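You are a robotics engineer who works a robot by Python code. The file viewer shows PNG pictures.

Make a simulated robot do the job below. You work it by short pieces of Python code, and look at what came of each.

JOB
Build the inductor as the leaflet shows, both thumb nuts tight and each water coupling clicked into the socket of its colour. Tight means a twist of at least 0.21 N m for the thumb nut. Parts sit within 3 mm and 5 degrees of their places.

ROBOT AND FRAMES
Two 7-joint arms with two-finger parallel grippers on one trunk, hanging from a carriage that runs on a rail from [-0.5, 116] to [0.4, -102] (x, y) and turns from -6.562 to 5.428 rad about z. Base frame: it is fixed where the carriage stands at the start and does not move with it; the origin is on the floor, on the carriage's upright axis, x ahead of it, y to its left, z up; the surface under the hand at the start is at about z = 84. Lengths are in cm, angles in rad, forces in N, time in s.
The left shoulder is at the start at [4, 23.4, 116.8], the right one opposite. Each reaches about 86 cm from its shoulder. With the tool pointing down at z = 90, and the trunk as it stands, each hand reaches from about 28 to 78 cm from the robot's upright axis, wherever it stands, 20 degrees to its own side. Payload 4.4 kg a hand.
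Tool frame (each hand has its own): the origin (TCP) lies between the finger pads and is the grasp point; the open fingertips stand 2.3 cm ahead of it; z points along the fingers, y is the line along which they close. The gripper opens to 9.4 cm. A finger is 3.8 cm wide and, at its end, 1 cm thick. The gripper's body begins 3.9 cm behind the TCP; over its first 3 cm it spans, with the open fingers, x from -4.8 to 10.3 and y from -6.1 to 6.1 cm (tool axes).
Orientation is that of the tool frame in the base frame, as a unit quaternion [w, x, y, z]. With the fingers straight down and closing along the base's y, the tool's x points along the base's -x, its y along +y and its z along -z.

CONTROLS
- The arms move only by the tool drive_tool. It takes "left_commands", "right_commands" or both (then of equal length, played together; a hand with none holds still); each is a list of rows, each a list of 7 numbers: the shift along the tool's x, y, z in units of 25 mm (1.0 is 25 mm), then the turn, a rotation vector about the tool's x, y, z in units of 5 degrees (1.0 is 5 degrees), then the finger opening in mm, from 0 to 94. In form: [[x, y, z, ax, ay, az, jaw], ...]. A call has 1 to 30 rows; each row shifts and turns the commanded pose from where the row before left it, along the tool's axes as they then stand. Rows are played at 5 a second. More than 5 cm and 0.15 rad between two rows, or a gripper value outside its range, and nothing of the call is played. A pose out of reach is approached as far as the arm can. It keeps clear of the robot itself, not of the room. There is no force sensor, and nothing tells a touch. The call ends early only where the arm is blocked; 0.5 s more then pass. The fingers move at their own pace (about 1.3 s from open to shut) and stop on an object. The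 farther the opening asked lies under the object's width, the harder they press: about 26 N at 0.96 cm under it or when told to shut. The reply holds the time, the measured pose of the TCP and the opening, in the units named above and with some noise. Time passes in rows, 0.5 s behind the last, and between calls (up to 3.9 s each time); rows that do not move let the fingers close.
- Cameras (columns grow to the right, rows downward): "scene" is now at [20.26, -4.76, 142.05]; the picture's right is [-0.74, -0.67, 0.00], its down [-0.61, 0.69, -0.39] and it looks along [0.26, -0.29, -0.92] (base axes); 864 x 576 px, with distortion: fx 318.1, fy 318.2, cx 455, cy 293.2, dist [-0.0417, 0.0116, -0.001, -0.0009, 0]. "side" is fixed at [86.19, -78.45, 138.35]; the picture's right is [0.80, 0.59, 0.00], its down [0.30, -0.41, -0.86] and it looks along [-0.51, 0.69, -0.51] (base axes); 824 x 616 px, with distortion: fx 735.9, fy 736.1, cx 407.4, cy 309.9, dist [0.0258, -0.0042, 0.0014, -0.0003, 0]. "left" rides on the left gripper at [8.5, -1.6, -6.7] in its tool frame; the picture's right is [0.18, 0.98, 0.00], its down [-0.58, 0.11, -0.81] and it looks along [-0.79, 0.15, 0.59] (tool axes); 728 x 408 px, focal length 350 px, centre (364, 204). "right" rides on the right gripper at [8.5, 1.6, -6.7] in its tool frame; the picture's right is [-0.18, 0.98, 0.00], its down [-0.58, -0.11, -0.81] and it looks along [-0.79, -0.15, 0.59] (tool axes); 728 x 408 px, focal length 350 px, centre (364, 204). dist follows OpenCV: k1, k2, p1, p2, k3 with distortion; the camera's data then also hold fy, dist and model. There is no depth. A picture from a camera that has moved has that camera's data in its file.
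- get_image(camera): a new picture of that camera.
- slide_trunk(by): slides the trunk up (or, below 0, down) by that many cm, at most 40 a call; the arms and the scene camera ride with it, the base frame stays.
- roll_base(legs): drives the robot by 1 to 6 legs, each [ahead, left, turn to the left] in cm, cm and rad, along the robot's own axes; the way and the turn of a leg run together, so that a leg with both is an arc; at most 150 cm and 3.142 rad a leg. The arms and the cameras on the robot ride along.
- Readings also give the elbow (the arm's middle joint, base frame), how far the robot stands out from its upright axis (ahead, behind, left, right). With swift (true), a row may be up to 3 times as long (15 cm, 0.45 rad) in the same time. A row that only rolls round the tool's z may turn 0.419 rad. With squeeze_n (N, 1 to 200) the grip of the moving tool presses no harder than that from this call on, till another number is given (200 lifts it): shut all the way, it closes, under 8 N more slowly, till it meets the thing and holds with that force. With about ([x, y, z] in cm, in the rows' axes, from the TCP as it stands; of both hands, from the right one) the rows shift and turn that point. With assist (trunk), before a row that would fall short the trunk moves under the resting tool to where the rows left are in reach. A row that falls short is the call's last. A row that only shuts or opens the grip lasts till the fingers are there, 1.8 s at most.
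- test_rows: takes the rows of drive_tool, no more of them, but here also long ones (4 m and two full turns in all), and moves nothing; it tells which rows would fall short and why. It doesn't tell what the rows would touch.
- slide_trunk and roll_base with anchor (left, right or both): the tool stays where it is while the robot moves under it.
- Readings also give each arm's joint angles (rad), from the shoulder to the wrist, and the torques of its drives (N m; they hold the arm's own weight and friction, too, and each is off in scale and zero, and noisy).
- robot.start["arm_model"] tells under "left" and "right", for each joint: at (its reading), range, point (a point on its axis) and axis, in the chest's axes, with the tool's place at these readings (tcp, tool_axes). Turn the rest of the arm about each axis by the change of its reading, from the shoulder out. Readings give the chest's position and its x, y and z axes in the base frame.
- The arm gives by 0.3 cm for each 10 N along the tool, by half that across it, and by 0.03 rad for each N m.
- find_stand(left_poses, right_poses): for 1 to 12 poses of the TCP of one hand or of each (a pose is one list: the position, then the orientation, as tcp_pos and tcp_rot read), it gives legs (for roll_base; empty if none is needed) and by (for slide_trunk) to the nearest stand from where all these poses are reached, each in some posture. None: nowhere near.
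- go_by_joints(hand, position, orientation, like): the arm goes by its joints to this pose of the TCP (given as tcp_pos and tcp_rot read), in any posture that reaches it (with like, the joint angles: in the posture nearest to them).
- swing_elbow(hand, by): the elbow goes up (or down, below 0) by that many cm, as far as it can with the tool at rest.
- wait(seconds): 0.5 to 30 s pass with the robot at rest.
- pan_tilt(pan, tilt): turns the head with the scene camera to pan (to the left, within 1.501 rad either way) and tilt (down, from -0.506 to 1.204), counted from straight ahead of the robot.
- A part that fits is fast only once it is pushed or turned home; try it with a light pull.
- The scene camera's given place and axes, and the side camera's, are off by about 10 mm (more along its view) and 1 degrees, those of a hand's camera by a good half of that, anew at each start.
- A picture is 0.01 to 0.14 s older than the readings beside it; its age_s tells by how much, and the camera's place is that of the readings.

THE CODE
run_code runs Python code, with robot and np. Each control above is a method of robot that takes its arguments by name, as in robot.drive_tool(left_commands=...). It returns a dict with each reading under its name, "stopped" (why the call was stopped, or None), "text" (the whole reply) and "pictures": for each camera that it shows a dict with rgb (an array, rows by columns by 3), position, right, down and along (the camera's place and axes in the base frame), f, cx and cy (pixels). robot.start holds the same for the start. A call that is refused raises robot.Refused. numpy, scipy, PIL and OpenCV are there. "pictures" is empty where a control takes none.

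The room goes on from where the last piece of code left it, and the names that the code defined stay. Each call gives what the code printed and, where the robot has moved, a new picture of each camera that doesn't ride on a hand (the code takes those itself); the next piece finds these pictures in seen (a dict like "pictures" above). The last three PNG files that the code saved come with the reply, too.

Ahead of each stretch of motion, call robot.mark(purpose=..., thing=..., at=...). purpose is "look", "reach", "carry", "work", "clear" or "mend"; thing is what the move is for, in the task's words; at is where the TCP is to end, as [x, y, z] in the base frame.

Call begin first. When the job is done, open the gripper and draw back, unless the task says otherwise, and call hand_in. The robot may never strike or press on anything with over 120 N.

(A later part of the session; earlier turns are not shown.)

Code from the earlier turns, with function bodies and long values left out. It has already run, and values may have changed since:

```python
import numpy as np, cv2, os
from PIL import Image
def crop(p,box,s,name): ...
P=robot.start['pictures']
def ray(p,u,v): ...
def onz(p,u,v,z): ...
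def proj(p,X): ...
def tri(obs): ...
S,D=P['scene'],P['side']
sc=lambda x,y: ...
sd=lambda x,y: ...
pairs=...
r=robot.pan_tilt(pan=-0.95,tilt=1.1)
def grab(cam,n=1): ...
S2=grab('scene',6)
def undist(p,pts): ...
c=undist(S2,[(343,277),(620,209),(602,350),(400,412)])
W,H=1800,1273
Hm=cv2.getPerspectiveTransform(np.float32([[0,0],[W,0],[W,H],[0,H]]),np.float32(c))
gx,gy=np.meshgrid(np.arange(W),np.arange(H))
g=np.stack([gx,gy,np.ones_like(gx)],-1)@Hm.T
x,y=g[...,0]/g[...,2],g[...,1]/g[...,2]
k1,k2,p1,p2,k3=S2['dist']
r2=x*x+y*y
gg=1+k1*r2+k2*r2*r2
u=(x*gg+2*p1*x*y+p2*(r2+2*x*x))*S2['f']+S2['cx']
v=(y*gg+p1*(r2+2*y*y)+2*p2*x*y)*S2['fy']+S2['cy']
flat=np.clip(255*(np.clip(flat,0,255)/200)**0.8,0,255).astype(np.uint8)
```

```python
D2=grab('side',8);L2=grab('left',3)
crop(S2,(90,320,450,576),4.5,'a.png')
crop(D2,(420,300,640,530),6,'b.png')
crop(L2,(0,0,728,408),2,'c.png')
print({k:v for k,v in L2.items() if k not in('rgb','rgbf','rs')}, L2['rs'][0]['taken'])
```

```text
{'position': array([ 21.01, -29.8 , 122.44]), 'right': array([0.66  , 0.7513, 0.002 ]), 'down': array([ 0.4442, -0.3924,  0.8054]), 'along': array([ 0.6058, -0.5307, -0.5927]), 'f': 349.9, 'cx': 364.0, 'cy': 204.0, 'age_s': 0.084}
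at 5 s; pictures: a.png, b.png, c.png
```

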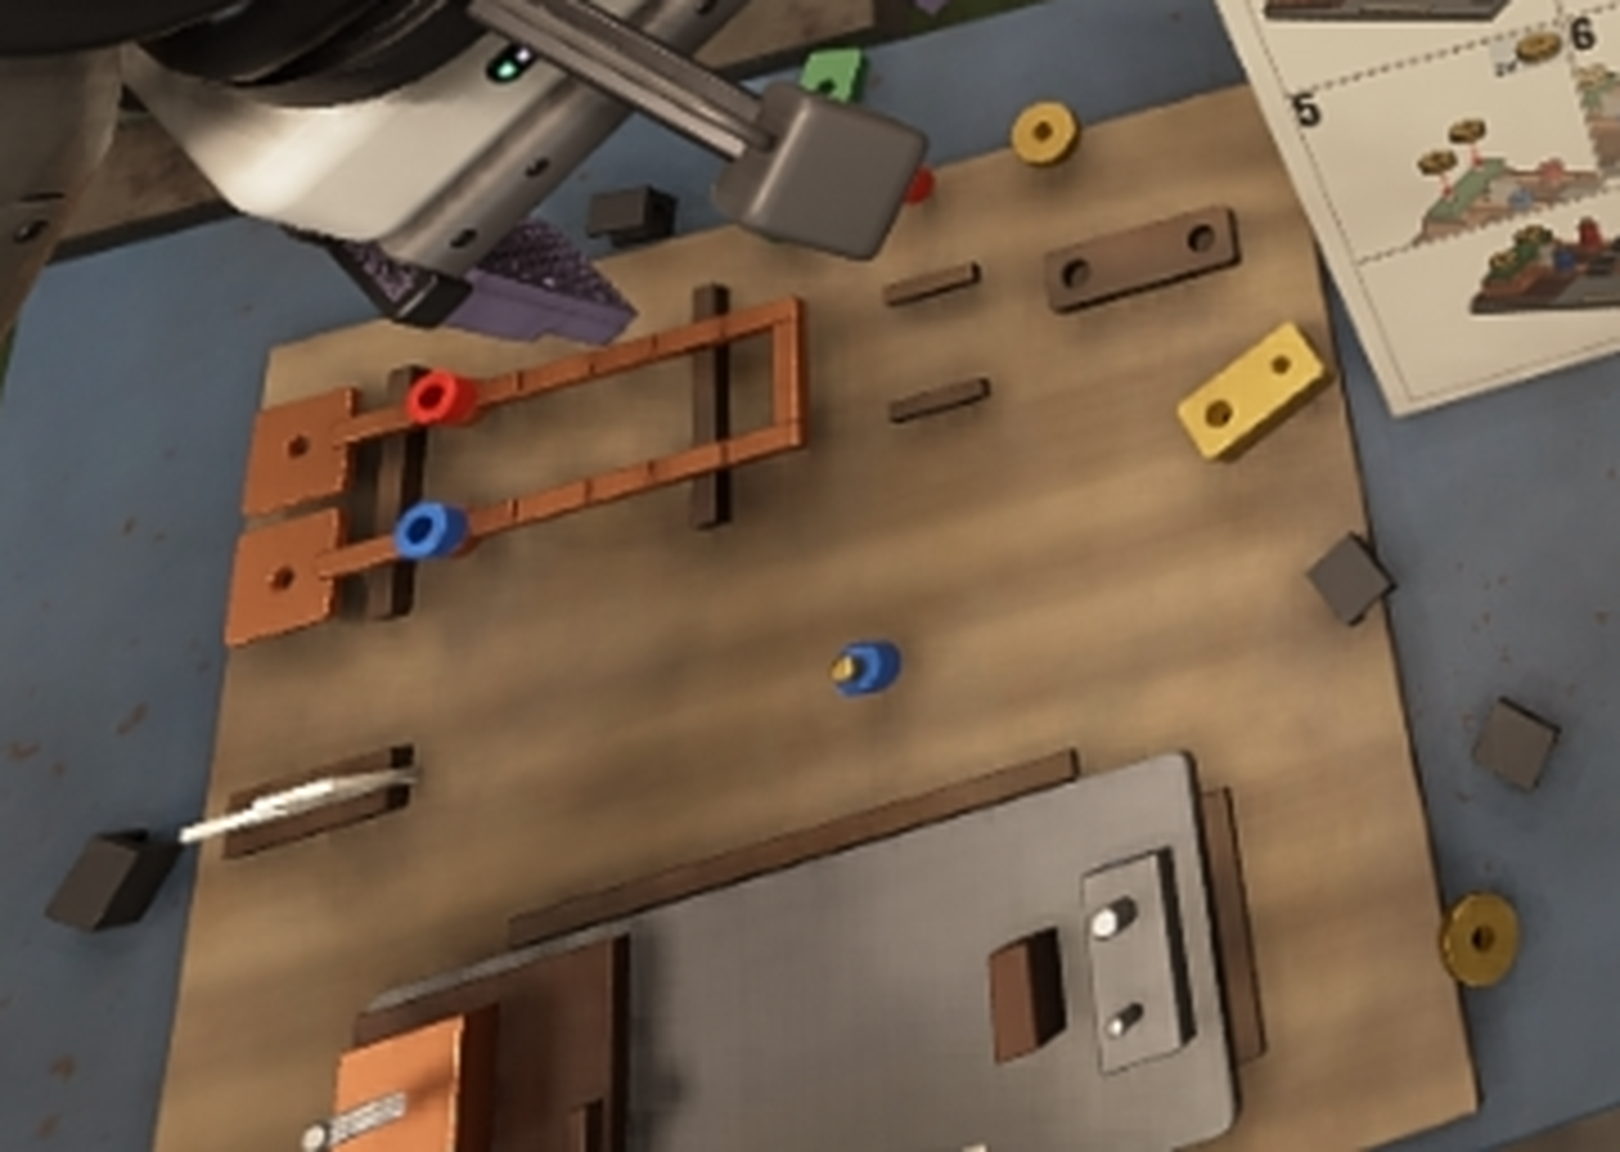

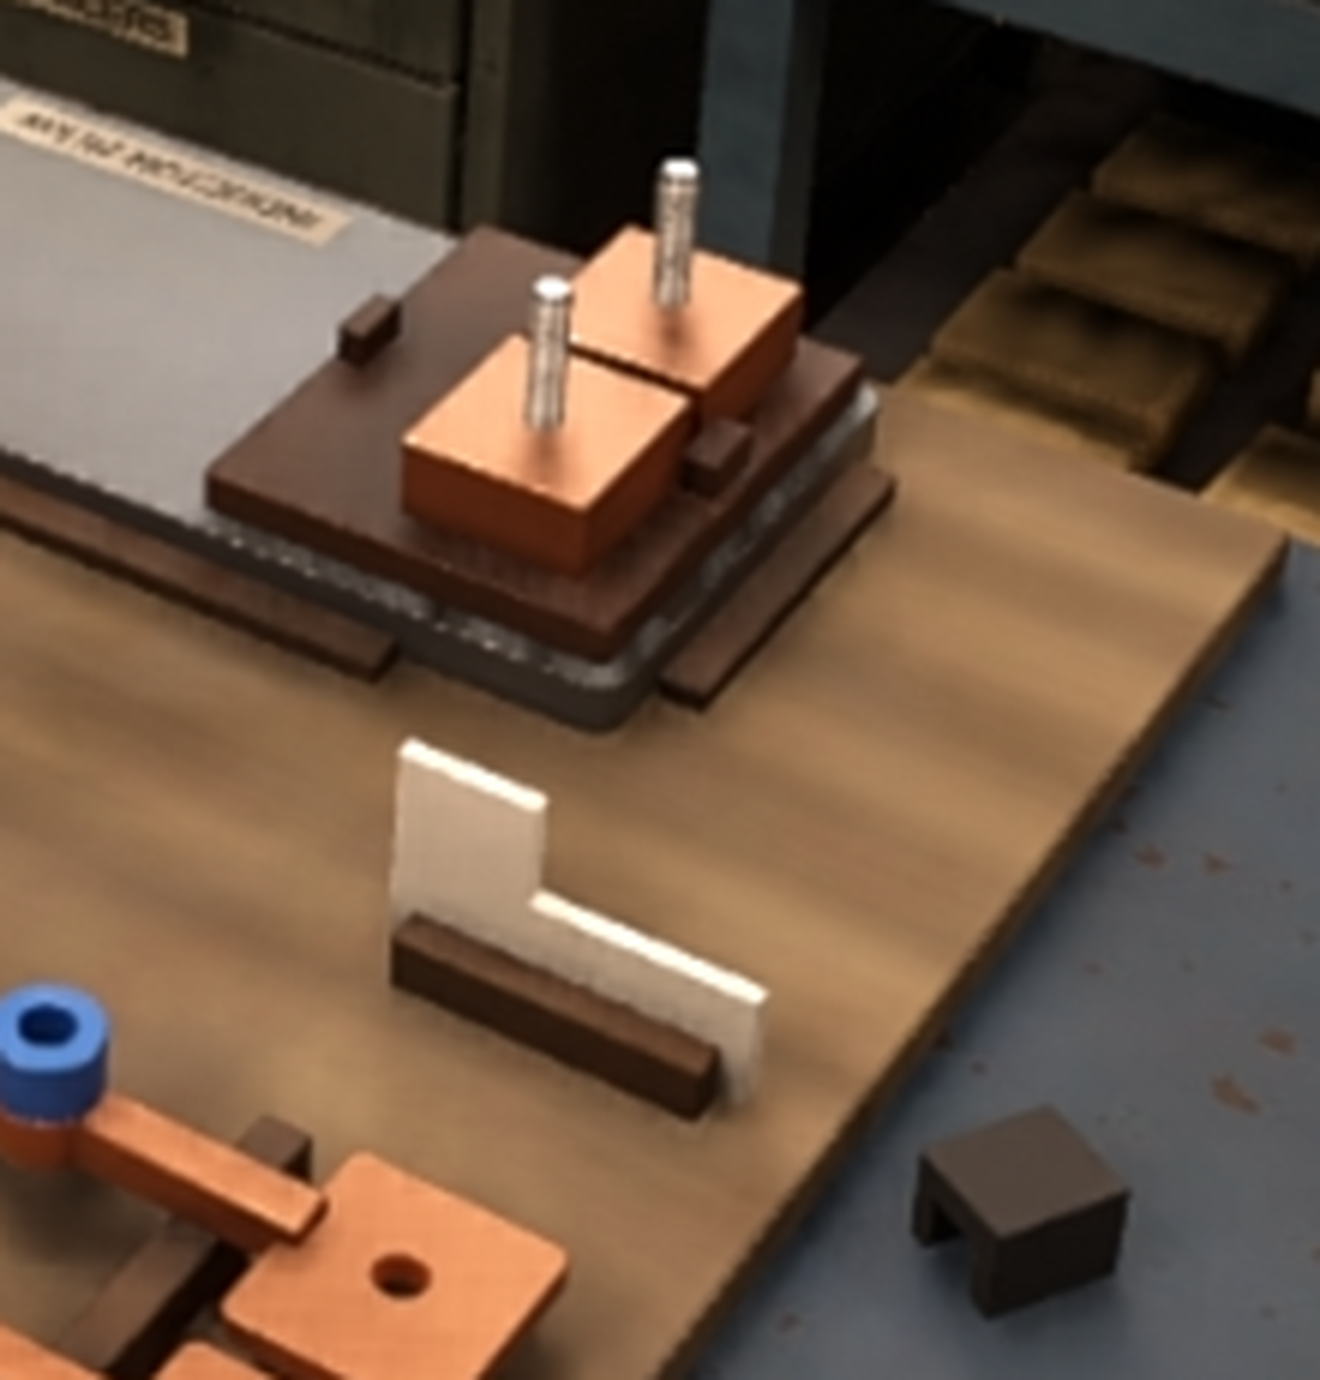

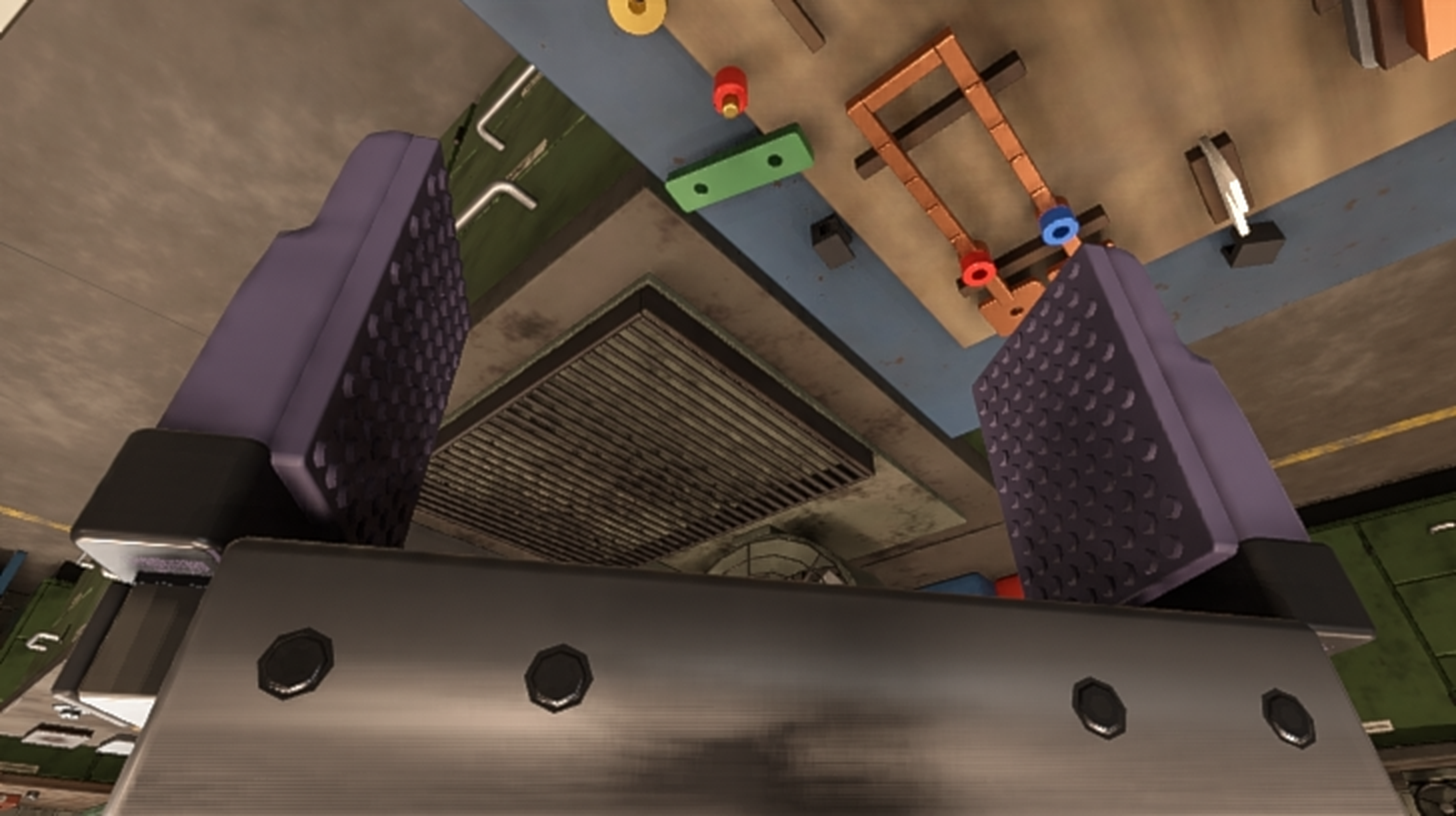

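```python
print([q['pictures']['left']['position'] for q in L2['rs']],[q['pictures']['left']['right'] for q in L2['rs']])
from scipy.spatial.transform import Rotation as Rot
from scipy.optimize import least_squares
from PIL import ImageDraw
PIC={}
def addpic(name,p,cam):
    p=dict(p);p['cam']=cam;p.pop('rs',None)
    if 'rgbf' not in p:p['rgbf']=p['rgb'].astype(float)
    R=np.stack([p['right'],p['down'],p['along']],1);U,_,Vt=np.linalg.svd(R);p['R0']=U@Vt;p['t0']=np.array(p['position'],float)
    p['d']=np.zeros(6);PIC[name]=p;return p
addpic('S1',S,'scene');addpic('S2',S2,'scene');addpic('D',D2,'side');addpic('L1',P['left'],'left');addpic('L2',L2,'left');addpic('R1',P['right'],'right')
MNT={c:np.zeros(6) for c in('scene','side','left','right')}
def campose(p,m=None,d=None):
    m=MNT[p['cam']] if m is None else m; d=p['d'] if d is None else d
    e=m+d
    return p['R0']@Rot.from_rotvec(e[3:]).as_matrix(),p['t0']+p['R0']@e[:3]
def pr(p,X,m=None,d=None):
    if isinstance(p,str):p=PIC[p]
    R,t=campose(p,m,d);c=(np.atleast_2d(np.array(X,float))-t)@R
    x,y=c[:,0]/c[:,2],c[:,1]/c[:,2]
    if p.get('dist') is not None:
        k1,k2,p1,p2,k3=p['dist']; r2=x*x+y*y; g=1+k1*r2+k2*r2*r2
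        x,y=x*g+2*p1*x*y+p2*(r2+2*x*x), y*g+p1*(r2+2*y*y)+2*p2*x*y
    return np.stack([x*p['f']+p['cx'],y*p.get('fy',p['f'])+p['cy']],1)
def ry(p,u,v):
    if isinstance(p,str):p=PIC[p]
    R,t=campose(p);q=dict(p);q.update(position=t,right=R[:,0],down=R[:,1],along=R[:,2]);return ray(q,u,v)
def oz(p,u,v,z):
    o,r=ry(p,u,v);return o+r*(z-o[2])/r[2]
def tr(obs):
    A=np.zeros((3,3));b=np.zeros(3)
    for n,u,v in obs:
        o,r=ry(n,u,v);M=np.eye(3)-np.outer(r,r);w=PIC[n]['f']**2/(PIC[n]['t0'][2]-84)**2;A+=M*w;b+=M@o*w
    X=np.linalg.solve(A,b);return X,[ (pr(n,X)[0]-[u,v]).round(1).tolist() for n,u,v in obs]
# pixel coordinates: continuous, (0,0) is the corner of the first pixel
def zoom(n,box,s,name=None,curves=(),pts=(),gam=1.0,ticks=True):
    p=PIC[n] if isinstance(n,str) else n
    a=p['rgbf'] if gam==1 else 255*(p['rgbf']/255)**gam
    x0,y0,x1,y1=box;W,H=int((x1-x0)*s),int((y1-y0)*s)
    M=np.float32([[1/s,0,x0+0.5/s-0.5],[0,1/s,y0+0.5/s-0.5]])
    im=Image.fromarray(np.clip(cv2.warpAffine(a.astype(np.float32),M,(W,H),flags=cv2.INTER_CUBIC|cv2.WARP_INVERSE_MAP),0,255).astype(np.uint8))
    dr=ImageDraw.Draw(im)
    for c in curves:
        uv=(pr(p,c)-[x0,y0])*s;dr.line([tuple(q) for q in uv],fill=(0,255,255),width=1)
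    for q in pts:
        u,v=(np.array(q)-[x0,y0])*s;dr.line([u-4,v,u+4,v],fill=(0,255,0));dr.line([u,v-4,u,v+4],fill=(0,255,0))
    if name:im.save(name)
    return im
def mont(items,name,h=12,s=10,cols=6,gam=0.8):
    w=2*h*s;rows=(len(items)+cols-1)//cols;out=Image.new('RGB',(cols*w,rows*w))
    for i,(lab,n,u,v) in enumerate(items):
        im=zoom(n,(u-h,v-h,u+h,v+h),s,pts=[(u,v)],gam=gam);ImageDraw.Draw(im).text((2,2),f"{lab} {n}",fill=(255,255,0))
        out.paste(im,((i%cols)*w,(i//cols)*w))
    out.save(name)
OBS={}
def ob(k,n,u,v):OBS.setdefault(k,{})[n]=np.array([u,v],float)
for k,(a,b) in pairs.items():
    ob(k,'S1',*sc(*a)[1:]);ob(k,'D',*sd(*b)[1:])
for k,(x,y) in {'blue plug top':(845,669),'nut1':(1043,130),'redsock':(434,397),'bluesock':(422,531),'holeR':(297,446),'holeB':(283,577),'br1':(1075,273),'br2':(1200,238),'y1':(1218,413),'y2':(1281,364),'stud1':(314,1138),'pinbig':(1104,923),'pinsm':(1116,1026),'c2':(1477,1108)}.items():ob(k,'S2',90+x/4.5,320+y/4.5)
for k,(x,y) in {'red plug top':(730,110),'nut1':(637,6),'redsock':(979,272),'bluesock':(1059,231),'holeR':(1017,311),'g1':(701,188),'g2':(775,160)}.items():ob(k,'L2',x/2,y/2)
for k,(x,y) in {'stud1':(152,50.5),'stud2':(225,64)}.items():ob(k,'L1',x,y)
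for k,(x,y) in {'redsock':(414,53),'bluesock':(465.5,46),'holeR':(416.5,97),'holeB':(460,91),'stud1':(702,14)}.items():ob(k,'R1',x,y)
OBS.pop('c1');OBS.pop('c2')
for nm,fn in(('S1','a.png'),('D','b.png')):
    mont([(k,nm,*o[nm]) for k,o in OBS.items() if nm in o],fn,h=10,s=10)
mont([(k,nm,*o[nm]) for nm in('S2','L2','L1','R1') for k,o in OBS.items() if nm in o],'c.png',h=10,s=10,cols=7)
```

```text
[array([ 21.01, -29.8 , 122.44]), array([ 21.01, -29.8 , 122.44]), array([ 21.01, -29.8 , 122.44])] [array([0.66  , 0.7513, 0.002 ]), array([0.66  , 0.7513, 0.002 ]), array([0.66  , 0.7513, 0.002 ])]
at 5 s; pictures: a.png, b.png, c.png
```

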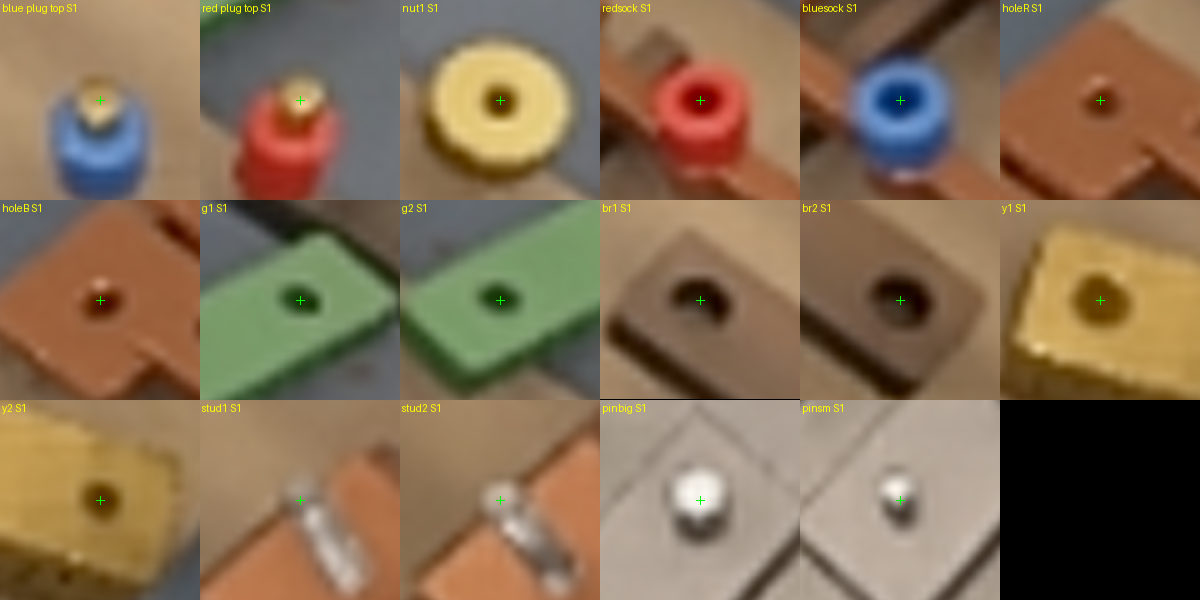

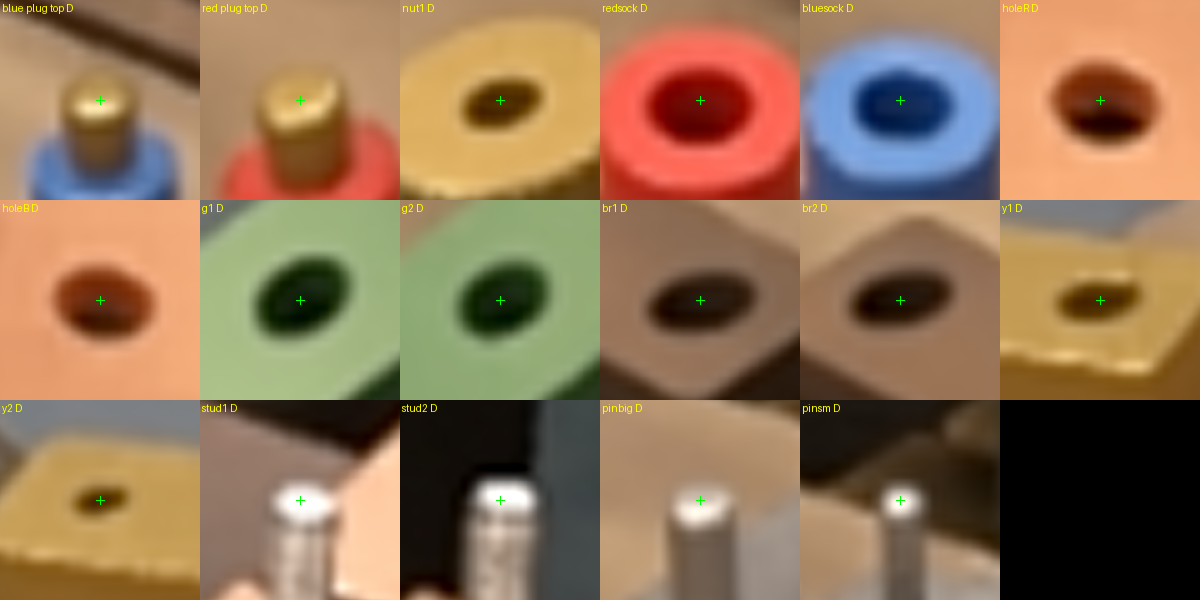

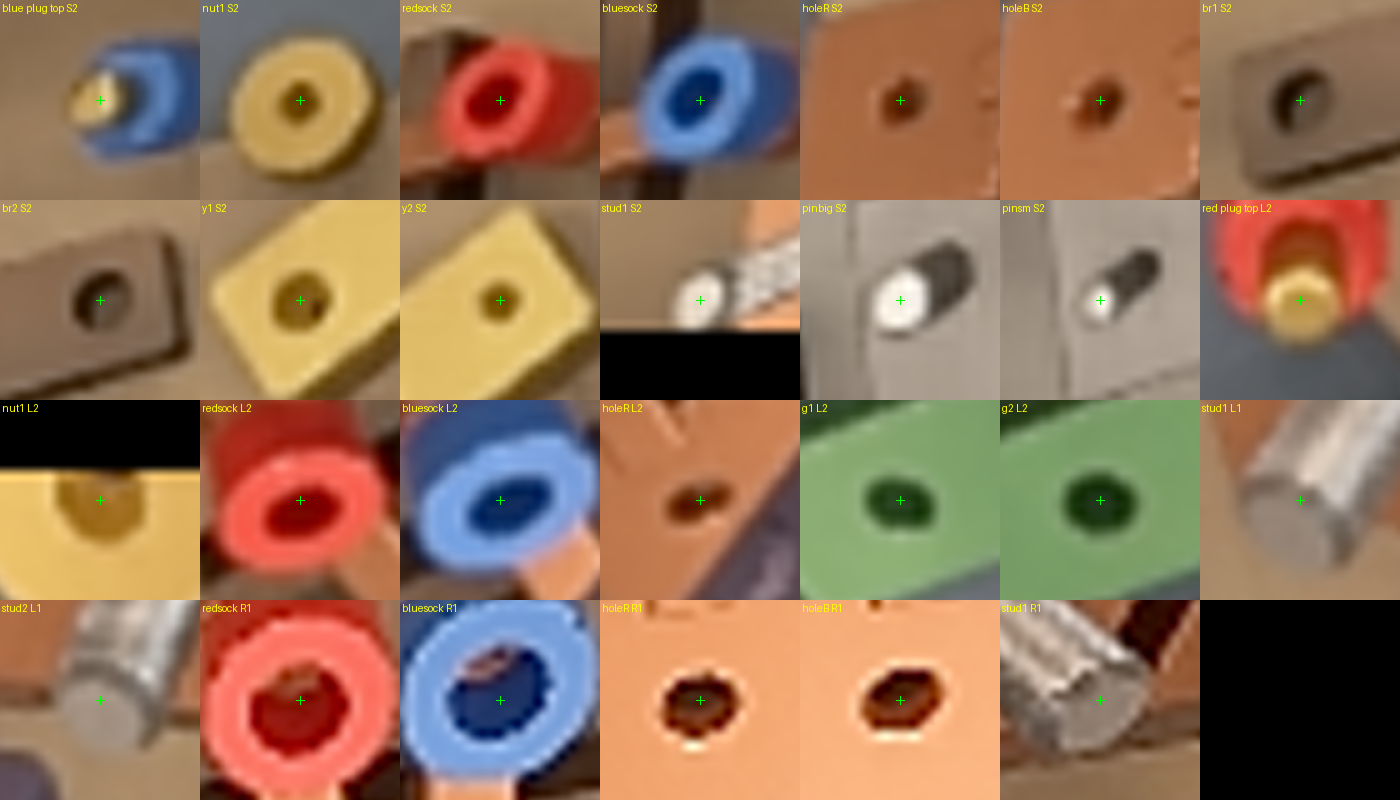

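```python
def adj(k,n,dx,dy,s=10):OBS[k][n]+=np.array([dx,dy])/s
for k,n,dx,dy in [('blue plug top','S1',-1,-3),('red plug top','S1',1,-2),('nut1','S1',0,1),('bluesock','S1',0,1),('holeR','S1',1,0),('holeB','S1',1,1),('g1','S1',0,-1),('g2','S1',0,-1),('br1','S1',0,2),('y1','S1',2,0),('stud1','S1',0,-3),('stud2','S1',0,-2),('pinbig','S1',-1,-7),('pinsm','S1',-4,-12),
('blue plug top','D',0,-2),('red plug top','D',1,-3),('nut1','D',1,4),('redsock','D',0,5),('bluesock','D',3,5),('holeR','D',5,3),('holeB','D',4,3),('g1','D',2,-2),('g2','D',3,0),('br1','D',1,2),('br2','D',1,-2),('y1','D',-1,1),('stud1','D',4,2),('stud2','D',4,-3),('pinbig','D',1,5),
('blue plug top','S2',-5,1),('nut1','S2',0,2),('redsock','S2',-6,0),('bluesock','S2',-4,-1),('holeR','S2',2,1),('holeB','S2',-2,2),('br1','S2',1,0),('br2','S2',2,0),('y1','S2',1,1),('y2','S2',0,2),('pinsm','S2',0,2),
('red plug top','L2',1,8),('nut1','L2',0,2),('redsock','L2',2,10),('bluesock','L2',10,6),('holeR','L2',-1,2),('g1','L2',0,3),('g2','L2',0,3),('stud1','L1',-8,32),('stud2','L1',4,25),('redsock','R1',-1,9),('bluesock','R1',-1,-6),('holeR','R1',0,5),('holeB','R1',2,0),('stud1','R1',-3,12)]:adj(k,n,dx,dy)
PT={k:tr([(n,*uv) for n,uv in o.items()])[0] for k,o in OBS.items()}
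SIG={'scene':([.7,.7,1.0],.014),'side':([.7,.7,1.0],.014),'left':([.4,.4,.5],.008),'right':([.4,.4,.5],.008)}
EXTRA=[]
def bundle(verbose=True):
    ks=[k for k in OBS if len(OBS[k])>=2];cs=list(MNT);ns=[n for n in PIC if PIC[n]['cam']!='side' and any(n in OBS[k] for k in ks)]
    for k in ks:
        if k not in PT:PT[k]=tr([(n,*uv) for n,uv in OBS[k].items()])[0]
    x0=np.concatenate([PT[k] for k in ks]+[MNT[c] for c in cs]+[PIC[n]['d'] for n in ns])
    def un(x):
        a=3*len(ks);b=a+6*len(cs)
        return dict(zip(ks,x[:a].reshape(-1,3))),dict(zip(cs,x[a:b].reshape(-1,6))),dict(zip(ns,x[b:].reshape(-1,6)))
    by={n:[k for k in ks if n in OBS[k]] for n in PIC}
    def f(x):
        pt,m,d=un(x);r=[]
        for n,kk in by.items():
            if kk:r.append(((pr(PIC[n],[pt[k] for k in kk],m[PIC[n]['cam']],d.get(n,np.zeros(6)))-np.array([OBS[k][n] for k in kk]))/PIC[n].get('sig',0.3)).ravel())
        for c in cs:r+= [m[c][:3]/SIG[c][0],m[c][3:]/SIG[c][1]]
        for n in ns:r+=[d[n][:3]/0.035,d[n][3:]/0.0013]
        for e in EXTRA:r.append(np.atleast_1d(e(pt,m)))
        return np.concatenate(r)
    s=least_squares(f,x0,loss='soft_l1',f_scale=2,x_scale='jac')
    pt,m,d=un(s.x);PT.update(pt);MNT.update(m)
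    for n in ns:PIC[n]['d']=d[n]
    C=np.linalg.pinv(s.jac.T@s.jac);sp,sm,_=un(np.sqrt(np.diag(C)))
    if verbose:
        for k in ks:print(k,PT[k].round(2),sp[k].round(2),{n:round(float(np.linalg.norm(pr(n,PT[k])[0]-uv)),1) for n,uv in OBS[k].items()})
        for c in cs:print(c,MNT[c].round(4),sm[c].round(4))
    print('cost',s.cost,len(s.fun)-len(s.x))
EXTRA.append(lambda pt,m:[(pt[a][2]-pt[b][2])/0.02 for a,b in(('holeR','holeB'),('redsock','bluesock'),('br1','br2'),('y1','y2'),('stud1','stud2'),('pinbig','pinsm'),('stud1','stud1'))])
bundle()
```

```text
blue plug top [ 38.46 -24.19  89.18] [0.26 0.2  0.38] {'S1': 0.3, 'D': 0.0, 'S2': 0.3}
red plug top [ 35.9  -43.24  89.2 ] [0.27 0.28 0.38] {'S1': 0.2, 'D': 0.1, 'L2': 0.1}
nut1 [ 29.92 -43.99  86.87] [0.25 0.27 0.4 ] {'S1': 0.1, 'D': 0.0, 'S2': 0.1, 'L2': 0.0}
redsock [ 54.94 -38.72  88.86] [0.36 0.29 0.37] {'S1': 0.1, 'D': 0.1, 'S2': 0.1, 'L2': 0.1, 'R1': 0.1}
bluesock [ 54.93 -33.52  88.87] [0.35 0.27 0.37] {'S1': 0.1, 'D': 0.1, 'S2': 0.1, 'L2': 0.1, 'R1': 0.1}
holeR [ 61.65 -38.71  87.26] [0.39 0.31 0.38] {'S1': 0.1, 'D': 0.0, 'S2': 0.1, 'L2': 0.1, 'R1': 0.1}
holeB [ 61.62 -33.53  87.26] [0.39 0.29 0.38] {'S1': 0.1, 'D': 0.1, 'S2': 0.2, 'R1': 0.1}
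g1 [ 40.21 -49.46  85.6 ] [0.31 0.31 0.4 ] {'S1': 0.1, 'D': 0.0, 'L2': 0.1}
g2 [ 41.19 -44.42  86.43] [0.3  0.29 0.39] {'S1': 0.0, 'D': 0.0, 'L2': 0.1}
br1 [ 29.2  -37.32  86.68] [0.23 0.24 0.4 ] {'S1': 0.1, 'D': 0.0, 'S2': 0.1}
br2 [ 23.72 -37.33  86.68] [0.21 0.24 0.4 ] {'S1': 0.1, 'D': 0.0, 'S2': 0.0}
y1 [ 23.66 -29.67  88.24] [0.2 0.2 0.4] {'S1': 0.2, 'D': 0.1, 'S2': 0.2}
y2 [ 20.88 -30.84  88.24] [0.19 0.2  0.4 ] {'S1': 0.1, 'D': 0.1, 'S2': 0.1}
stud1 [ 53.51 -14.77  92.58] [0.33 0.21 0.36] {'S1': 0.5, 'D': 0.1, 'S2': 0.3, 'L1': 0.1, 'R1': 0.0}
stud2 [53.53 -9.59 92.58] [0.33 0.21 0.36] {'S1': 0.1, 'D': 0.3, 'L1': 0.1}
pinbig [ 29.38 -13.82  90.38] [0.2  0.15 0.39] {'S1': 0.1, 'D': 0.1, 'S2': 0.1}
pinsm [ 29.35 -10.82  90.39] [0.2  0.14 0.39] {'S1': 0.1, 'D': 0.2, 'S2': 0.1}
scene [ 0.4994  0.562  -0.211  -0.008  -0.0251  0.0035] [0.1903 0.2317 0.2832 0.0028 0.0032 0.0035]
side [-2.650e-01 -6.119e-01  4.415e-01  2.600e-03  4.000e-04  1.240e-02] [0.4374 0.449  0.6094 0.0039 0.0035 0.004 ]
left [-0.1731 -0.0187  0.3102 -0.005  -0.0045 -0.0074] [0.2166 0.2761 0.2693 0.005  0.0046 0.0037]
right [-0.0923  0.1964  0.2798 -0.0006  0.0023 -0.0014] [0.2723 0.2937 0.3057 0.0052 0.0057 0.0041]
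cost 11.26758595976874 78
at 5 s; pictures: none, as the robot has not moved
```

```python
dz=lambda x,y:('D',420+x/6,300+y/6)
# white strip top edge centres seen in side picture, intersected with plane y=const from other views
zoom('L1',(20,0,140,140),7,'a.png');zoom('S2',(120,470,200,520),12,'b.png');zoom('S1',(360,185,410,230),16,'c.png')
for nm,(x,y) in {'blk1 a':(402,440),'blk1 b':(586,510),'blk1 c':(695,398),'blk1 d':(517,338),'blk2 a':(570,340),'blk2 b':(705,390),'blk2 c':(803,286),'blk2 d':(632,226)}.items():
    print(nm,oz(*dz(x,y),89.4).round(2))
def oy(p,u,v,y):
    o,r=ry(p,u,v);return o+r*(y-o[1])/r[1]
def ox(p,u,v,x):
    o,r=ry(p,u,v);return o+r*(x-o[0])/r[0]
print('stud base',oy(*dz(545,424),-14.77),oy(*dz(673,303),-9.59))
```

```text
blk1 a [ 51.59 -16.77  89.4 ]
blk1 b [ 55.55 -16.73  89.4 ]
blk1 c [ 55.5  -12.26  89.4 ]
blk1 d [ 51.66 -12.44  89.4 ]
blk2 a [ 52.55 -11.89  89.4 ]
blk2 b [ 55.53 -11.91  89.4 ]
blk2 c [55.43 -7.46 89.4 ]
blk2 d [51.54 -7.45 89.4 ]
stud base [ 53.58661749 -14.77        89.44115828] [53.61362343 -9.59       89.44302072]
at 5 s; pictures: a.png, b.png, c.png
```

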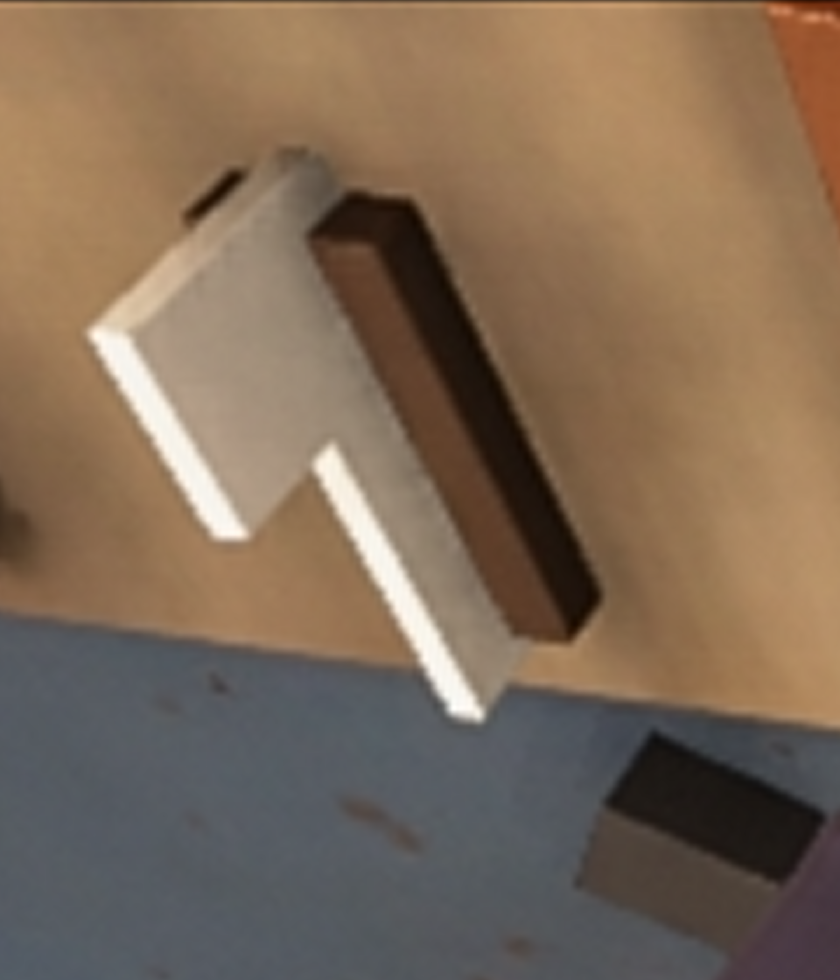

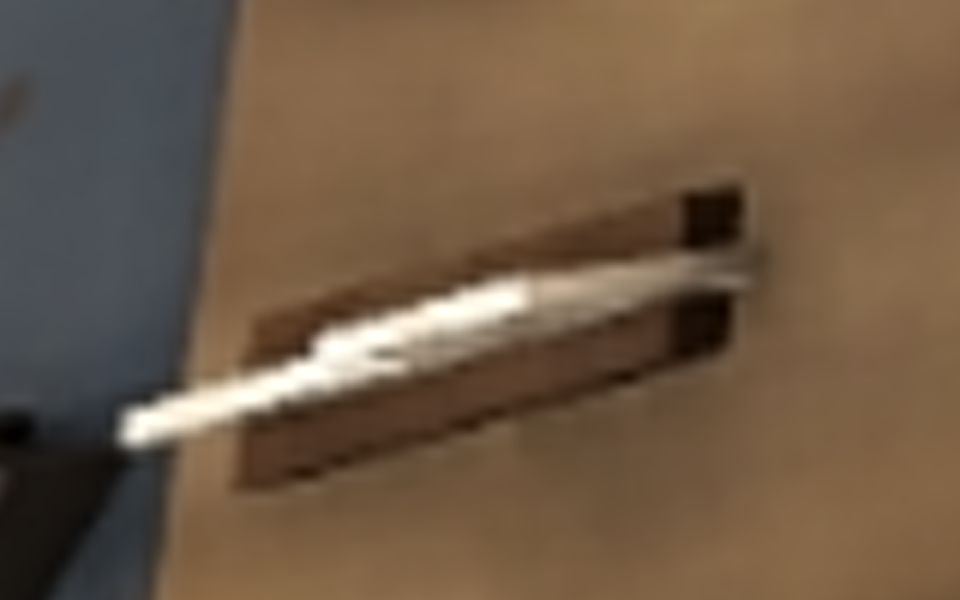

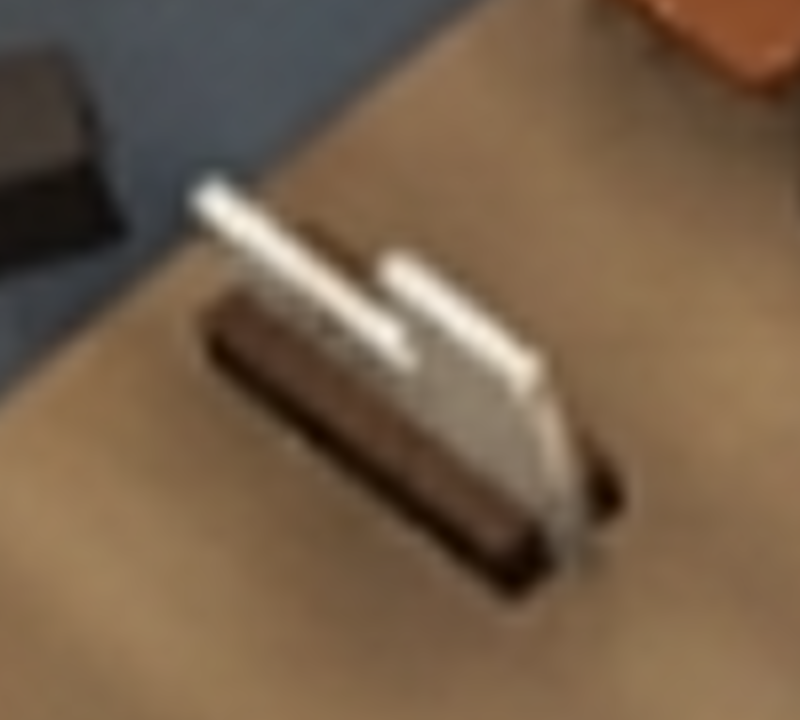

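```python
def obz(k,n,box,s,x,y):ob(k,n,box[0]+x/s,box[1]+y/s)
for k,d,l,s2,s1 in [('insA',(408,746),(108,329),(530,295),(536,376)),('insB',(542,803),(234,538),(315,348),(385,263)),('insC',(535,899),(323,452),None,(412,355)),('insD',(762,997),(467,718),(120,429),(197,190))]:
    obz(k,'D',(420,300),6,*d);obz(k,'L1',(20,0),7,*l);obz(k,'S1',(360,185),16,*s1)
    if s2:obz(k,'S2',(120,470),12,*s2)
bundle(False)
for k in('insA','insB','insC','insD','stud1','stud2'):print(k,PT[k].round(2),{n:round(float(np.linalg.norm(pr(n,PT[k])[0]-uv)),1) for n,uv in OBS[k].items()})
yi=PT['insD'][1]
print('ins bottom',oy(*dz(747,1103),yi-0.15),oy(*dz(388,945),yi-0.15))
print('rail top',oy(*dz(715,1046),yi-0.2), oy(*dz(418,915),yi-0.2))
print('block bottom',oy(*dz(580,573),-16.8),oy(*dz(403,513),-16.8))
for z in(87.75,88.35):
  print(z,[oz(*dz(*q),z).round(2) for q in[(338,325),(358,332),(400,300),(380,293)]],[oz(*dz(*q),z).round(2) for q in[(686,452),(712,463),(752,428),(728,418)]])
print([oz(*dz(*q),87.75).round(2) for q in[(340,358),(360,366),(401,334),(708,496),(750,462),(207,472),(607,620),(862,358),(483,226)]])
zoom('D',(455,330,580,430),12,'a.png',gam=0.6)
zoom('S1',(325,235,405,310),14,'b.png',gam=0.6)
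```

```text
cost 22.11944038259849 96
insA [ 56.51 -25.1   89.85] {'D': 0.9, 'L1': 0.2, 'S1': 0.3, 'S2': 0.4}
insB [ 59.22 -25.09  89.88] {'D': 0.2, 'L1': 0.1, 'S1': 0.1, 'S2': 0.5}
insC [ 59.33 -25.09  87.85] {'D': 0.8, 'L1': 0.3, 'S1': 0.3}
insD [ 63.53 -25.09  87.88] {'D': 0.1, 'L1': 0.1, 'S1': 0.3, 'S2': 0.1}
stud1 [ 53.45 -14.73  92.59] {'S1': 0.4, 'D': 0.1, 'S2': 0.4, 'L1': 0.2, 'R1': 0.0}
stud2 [53.47 -9.57 92.6 ] {'S1': 0.1, 'D': 0.3, 'L1': 0.1}
ins bottom [ 63.53654892 -25.23899     85.62582979] [ 56.52609422 -25.23899     85.46576379]
rail top [ 62.8788954  -25.28899     86.58171221] [ 57.11349475 -25.28899     86.49465498]
block bottom [ 55.54206191 -16.8         88.03955334] [ 51.69014106 -16.8         87.79261189]
87.75 [array([ 47.22, -11.9 ,  87.75]), array([ 47.69, -11.88,  87.75]), array([ 47.78, -10.35,  87.75]), array([ 47.31, -10.37,  87.75])] [array([ 55.16, -11.76,  87.75]), array([ 55.75, -11.8 ,  87.75]), array([ 55.84, -10.27,  87.75]), array([ 55.29, -10.23,  87.75])]
88.35 [array([ 47.67, -12.68,  88.35]), array([ 48.14, -12.66,  88.35]), array([ 48.23, -11.15,  88.35]), array([ 47.76, -11.17,  88.35])] [array([ 55.51, -12.54,  88.35]), array([ 56.1 , -12.58,  88.35]), array([ 56.19, -11.07,  88.35]), array([ 55.65, -11.03,  88.35])]
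[array([ 47.89, -12.91,  87.75]), array([ 48.37, -12.92,  87.75]), array([ 48.45, -11.43,  87.75]), array([ 56.19, -12.83,  87.75]), array([ 56.34, -11.33,  87.75]), array([ 47.84, -17.81,  87.75]), array([ 56.48, -17.43,  87.75]), array([56.52, -6.75, 87.75]), array([47.76, -6.86, 87.75])]
at 5 s; pictures: a.png, b.png
```

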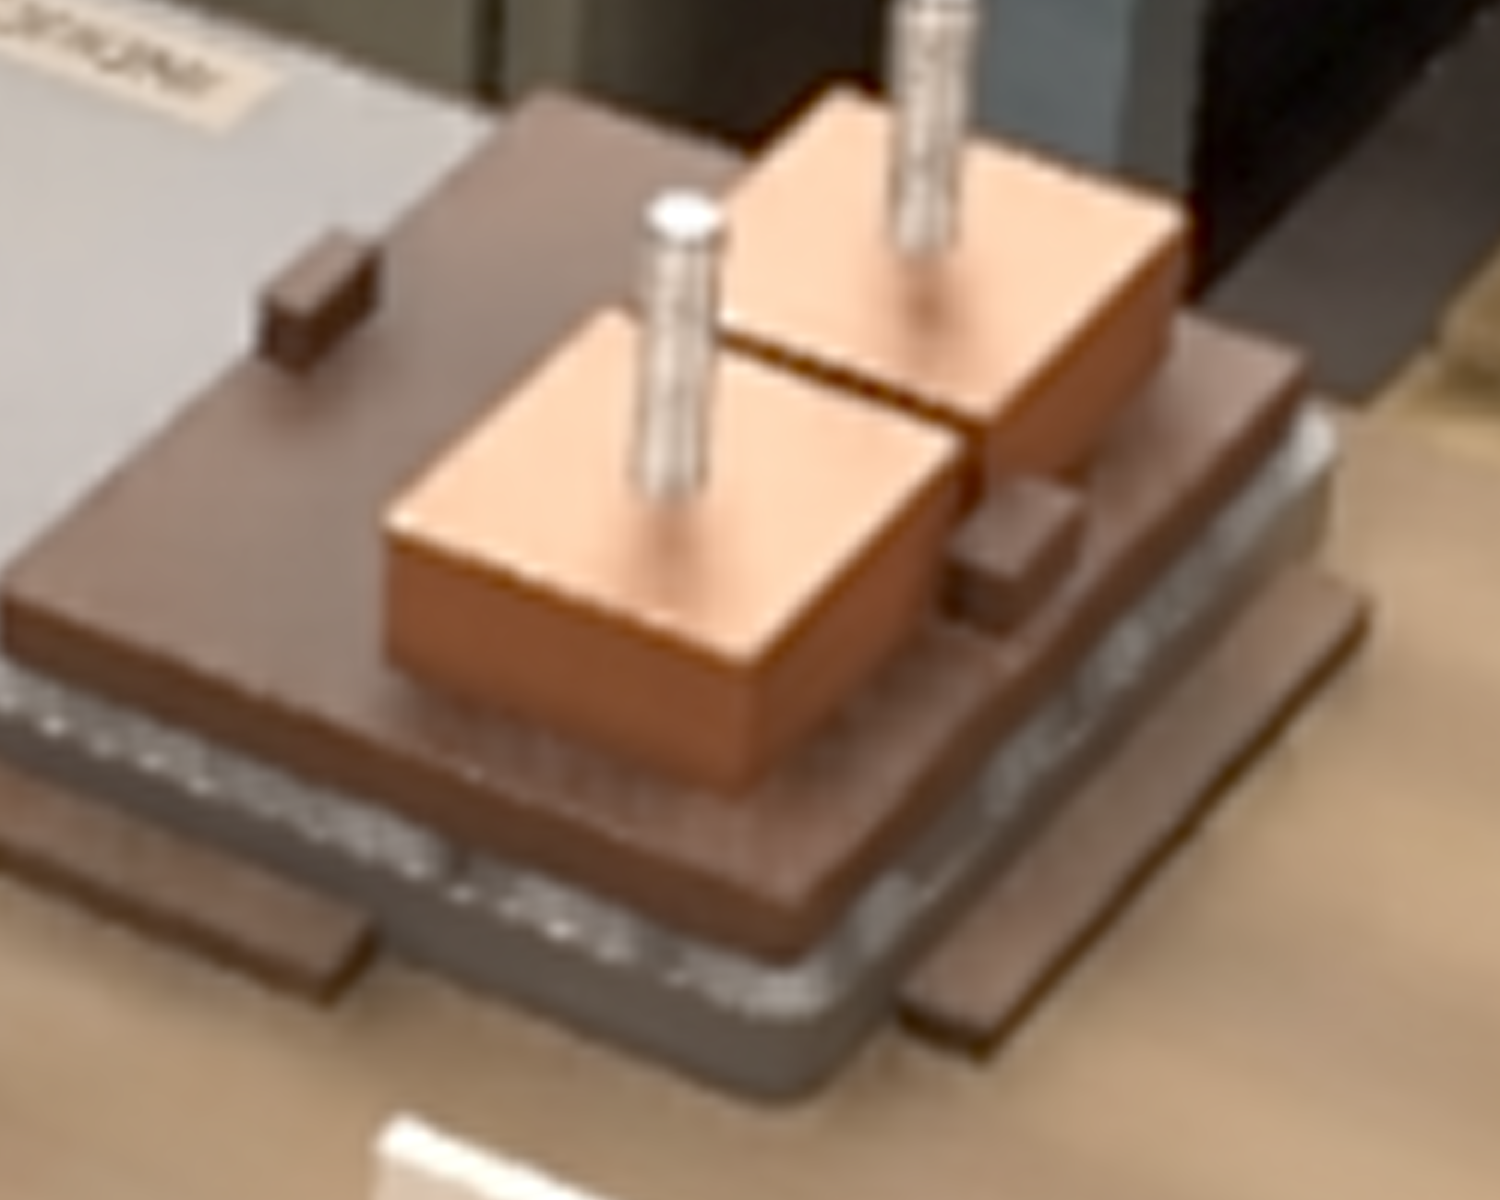

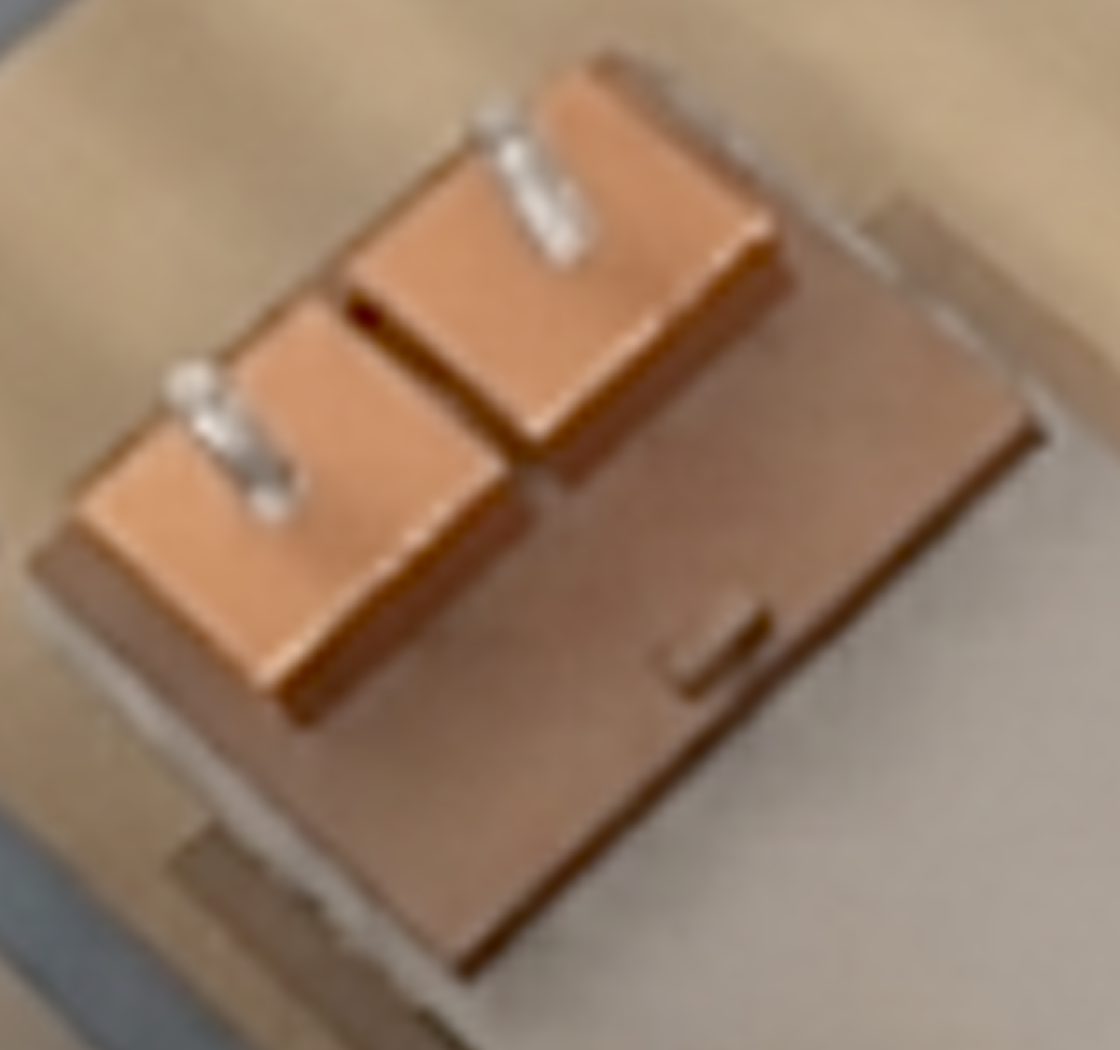

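```python
from scipy.spatial.transform import Slerp
def Q2R(q):return Rot.from_quat([q[1],q[2],q[3],q[0]])
def R2Q(R):q=R.as_quat();return [q[3],q[0],q[1],q[2]]
DOWN=Q2R([0,0,1,0])
def yaw(psi):return Rot.from_euler('z',psi)*DOWN
def yawof(R):a=-R.as_matrix()[:,0];return float(np.arctan2(a[1],a[0]))
CMD={};LAST={}
def sync(r,hands=('left','right')):
    for h in hands:CMD[h]=[np.array(r[h+'_tcp_pos'],float),Q2R(r[h+'_tcp_rot']),CMD[h][2] if h in CMD else 94.]
sync(r);LAST.update(r)
def plan(h,wps,v=3.0,w=0.12,sm=2.0):
    """wps: (pos,R,jaw[,v]) ; returns rows and end pose"""
    p0,R0,j0=CMD[h];ts=[0];ps=[p0];Rs=[R0];js=[]
    for wp in wps:
        p=ps[-1] if wp[0] is None else np.array(wp[0],float);R=Rs[-1] if wp[1] is None else wp[1]
        j=(js[-1] if js else j0) if wp[2] is None else wp[2];vv=wp[3] if len(wp)>3 else v
        dt=max(np.linalg.norm(p-ps[-1])/vv,(Rs[-1].inv()*R).magnitude()/w,1e-3)
        ts.append(ts[-1]+dt);ps.append(p);Rs.append(R);js.append(j)
    ts=np.array(ts);ps=np.array(ps);sl=Slerp(ts,Rot.concatenate(Rs))
    T=ts[-1]+sm;n=max(1,int(np.ceil(T-1e-6)));rows=[];pp,RR=p0,R0
    for i in range(1,n+1):
        t=i*T/n;tt=np.clip(t-np.linspace(0,sm,21),0,ts[-1])
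        p=np.array([np.interp(tt,ts,ps[:,k]).mean() for k in range(3)]);R=sl(tt).mean()
        j=js[min(len(js)-1,max(0,np.searchsorted(ts,t-sm/2)-1))]
        rows.append([*(RR.inv().apply(p-pp)/2.5),*((RR.inv()*R).as_rotvec()/np.radians(5)),j]);pp,RR=p,R
    return [[float(a) for a in q] for q in rows],[ps[-1],Rs[-1],js[-1]]
def show(r,h):
    p=np.array(r[h+'_tcp_pos']);R=Q2R(r[h+'_tcp_rot'])
    print(f"t={r['time_s']} stop={r['stopped']} tcp={p} yaw={yawof(R):.4f} err={(p-CMD[h][0]).round(2)} rerr={(R*CMD[h][1].inv()).as_rotvec().round(4)} gap={r[h+'_finger_gap']} q={r[h+'_joint angles']} tq={r[h+'_joint torques']} elbow={r[h+'_elbow']} chest={r['chest position']}")
def play(h,rows,end,quiet=False,**kw):
    for i in range(0,len(rows),30):
        r=robot.drive_tool(**{h+'_commands':rows[i:i+30]},**kw);LAST.update(r)
        if r['stopped']:
            print('STOPPED',r['text']);sync(r,(h,));CMD[h][2]=end[2];return r
    CMD[h]=list(end)
    if not quiet:show(r,h)
    return r
def move(h,wps,v=3.0,w=0.12,sm=2.0,test=False,quiet=False,**kw):
    rows,end=plan(h,wps,v,w,sm)
    if test:
        t=robot.test_rows(**{h+'_commands':rows[:30]});print(len(rows),t['text']);return t
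    return play(h,rows,end,quiet,**kw)
def grip(h,j,n=1,quiet=False,**kw):
    return play(h,[[0,0,0,0,0,0,float(j)]]*n,[CMD[h][0],CMD[h][1],float(j)],quiet,**kw)
def snap(name,cam='left',n=3):
    p=addpic(name,grab(cam,n),cam)
    if cam in('left','right'):
        p['tcp']=np.array(LAST[cam+'_tcp_pos']);p['tR']=Q2R(LAST[cam+'_tcp_rot']);p['gap']=LAST[cam+'_finger_gap']
    return p
for n_,r_,h in(('L1',robot.start,'left'),('R1',robot.start,'right'),('L2',r,'left')):
    PIC[n_].update(tcp=np.array(r_[h+'_tcp_pos']),tR=Q2R(r_[h+'_tcp_rot']),gap=r_[h+'_finger_gap'])
    p=PIC[n_];print(p['tR'].inv().apply(p['t0']-p['tcp']).round(3),(p['tR'].inv().as_matrix()@p['R0']).round(4).tolist())
move('left',[((50,-27.5,103),yaw(-0.2),30),((58,-25.1,90.1),yaw(0),30)],test=True)
robot.mark(purpose="reach",thing="white insulating strip",at=[58,-25.1,90.1])
r=move('left',[((50,-27.5,103),yaw(-0.2),30)])
snap('L3');zoom('L3',(0,0,728,408),2,'a.png')
```

```text
[ 8.46 -1.69 -6.76] [[0.1831, -0.5808, -0.7932], [0.9831, 0.1085, 0.1475], [0.0004, -0.8068, 0.5909]]
[ 8.577  1.647 -6.65 ] [[-0.1822, -0.5836, -0.7913], [0.9833, -0.1079, -0.1468], [0.0003, -0.8049, 0.5935]]
[ 8.507 -1.621 -6.73 ] [[0.1848, -0.5828, -0.7913], [0.9828, 0.108, 0.15], [-0.002, -0.8054, 0.5927]]
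17 every row is in reach
t=8.1 stop=None tcp=[ 50.13 -27.4  103.06] yaw=-0.2023 err=[0.13 0.1  0.06] rerr=[ 0.0022  0.0018 -0.0023] gap=3.02 q=[1.388, 0.794, -1.405, 1.798, 1.459, -1.634, 1.693] tq=[18.58, 1.78, 9.25, 1.49, 0.03, 0.04, -0.14] elbow=[57.76, 4.51, 117.54] chest=[0.0, -0.02, 122.2]
at 8 s; pictures: scene, side, a.png
```

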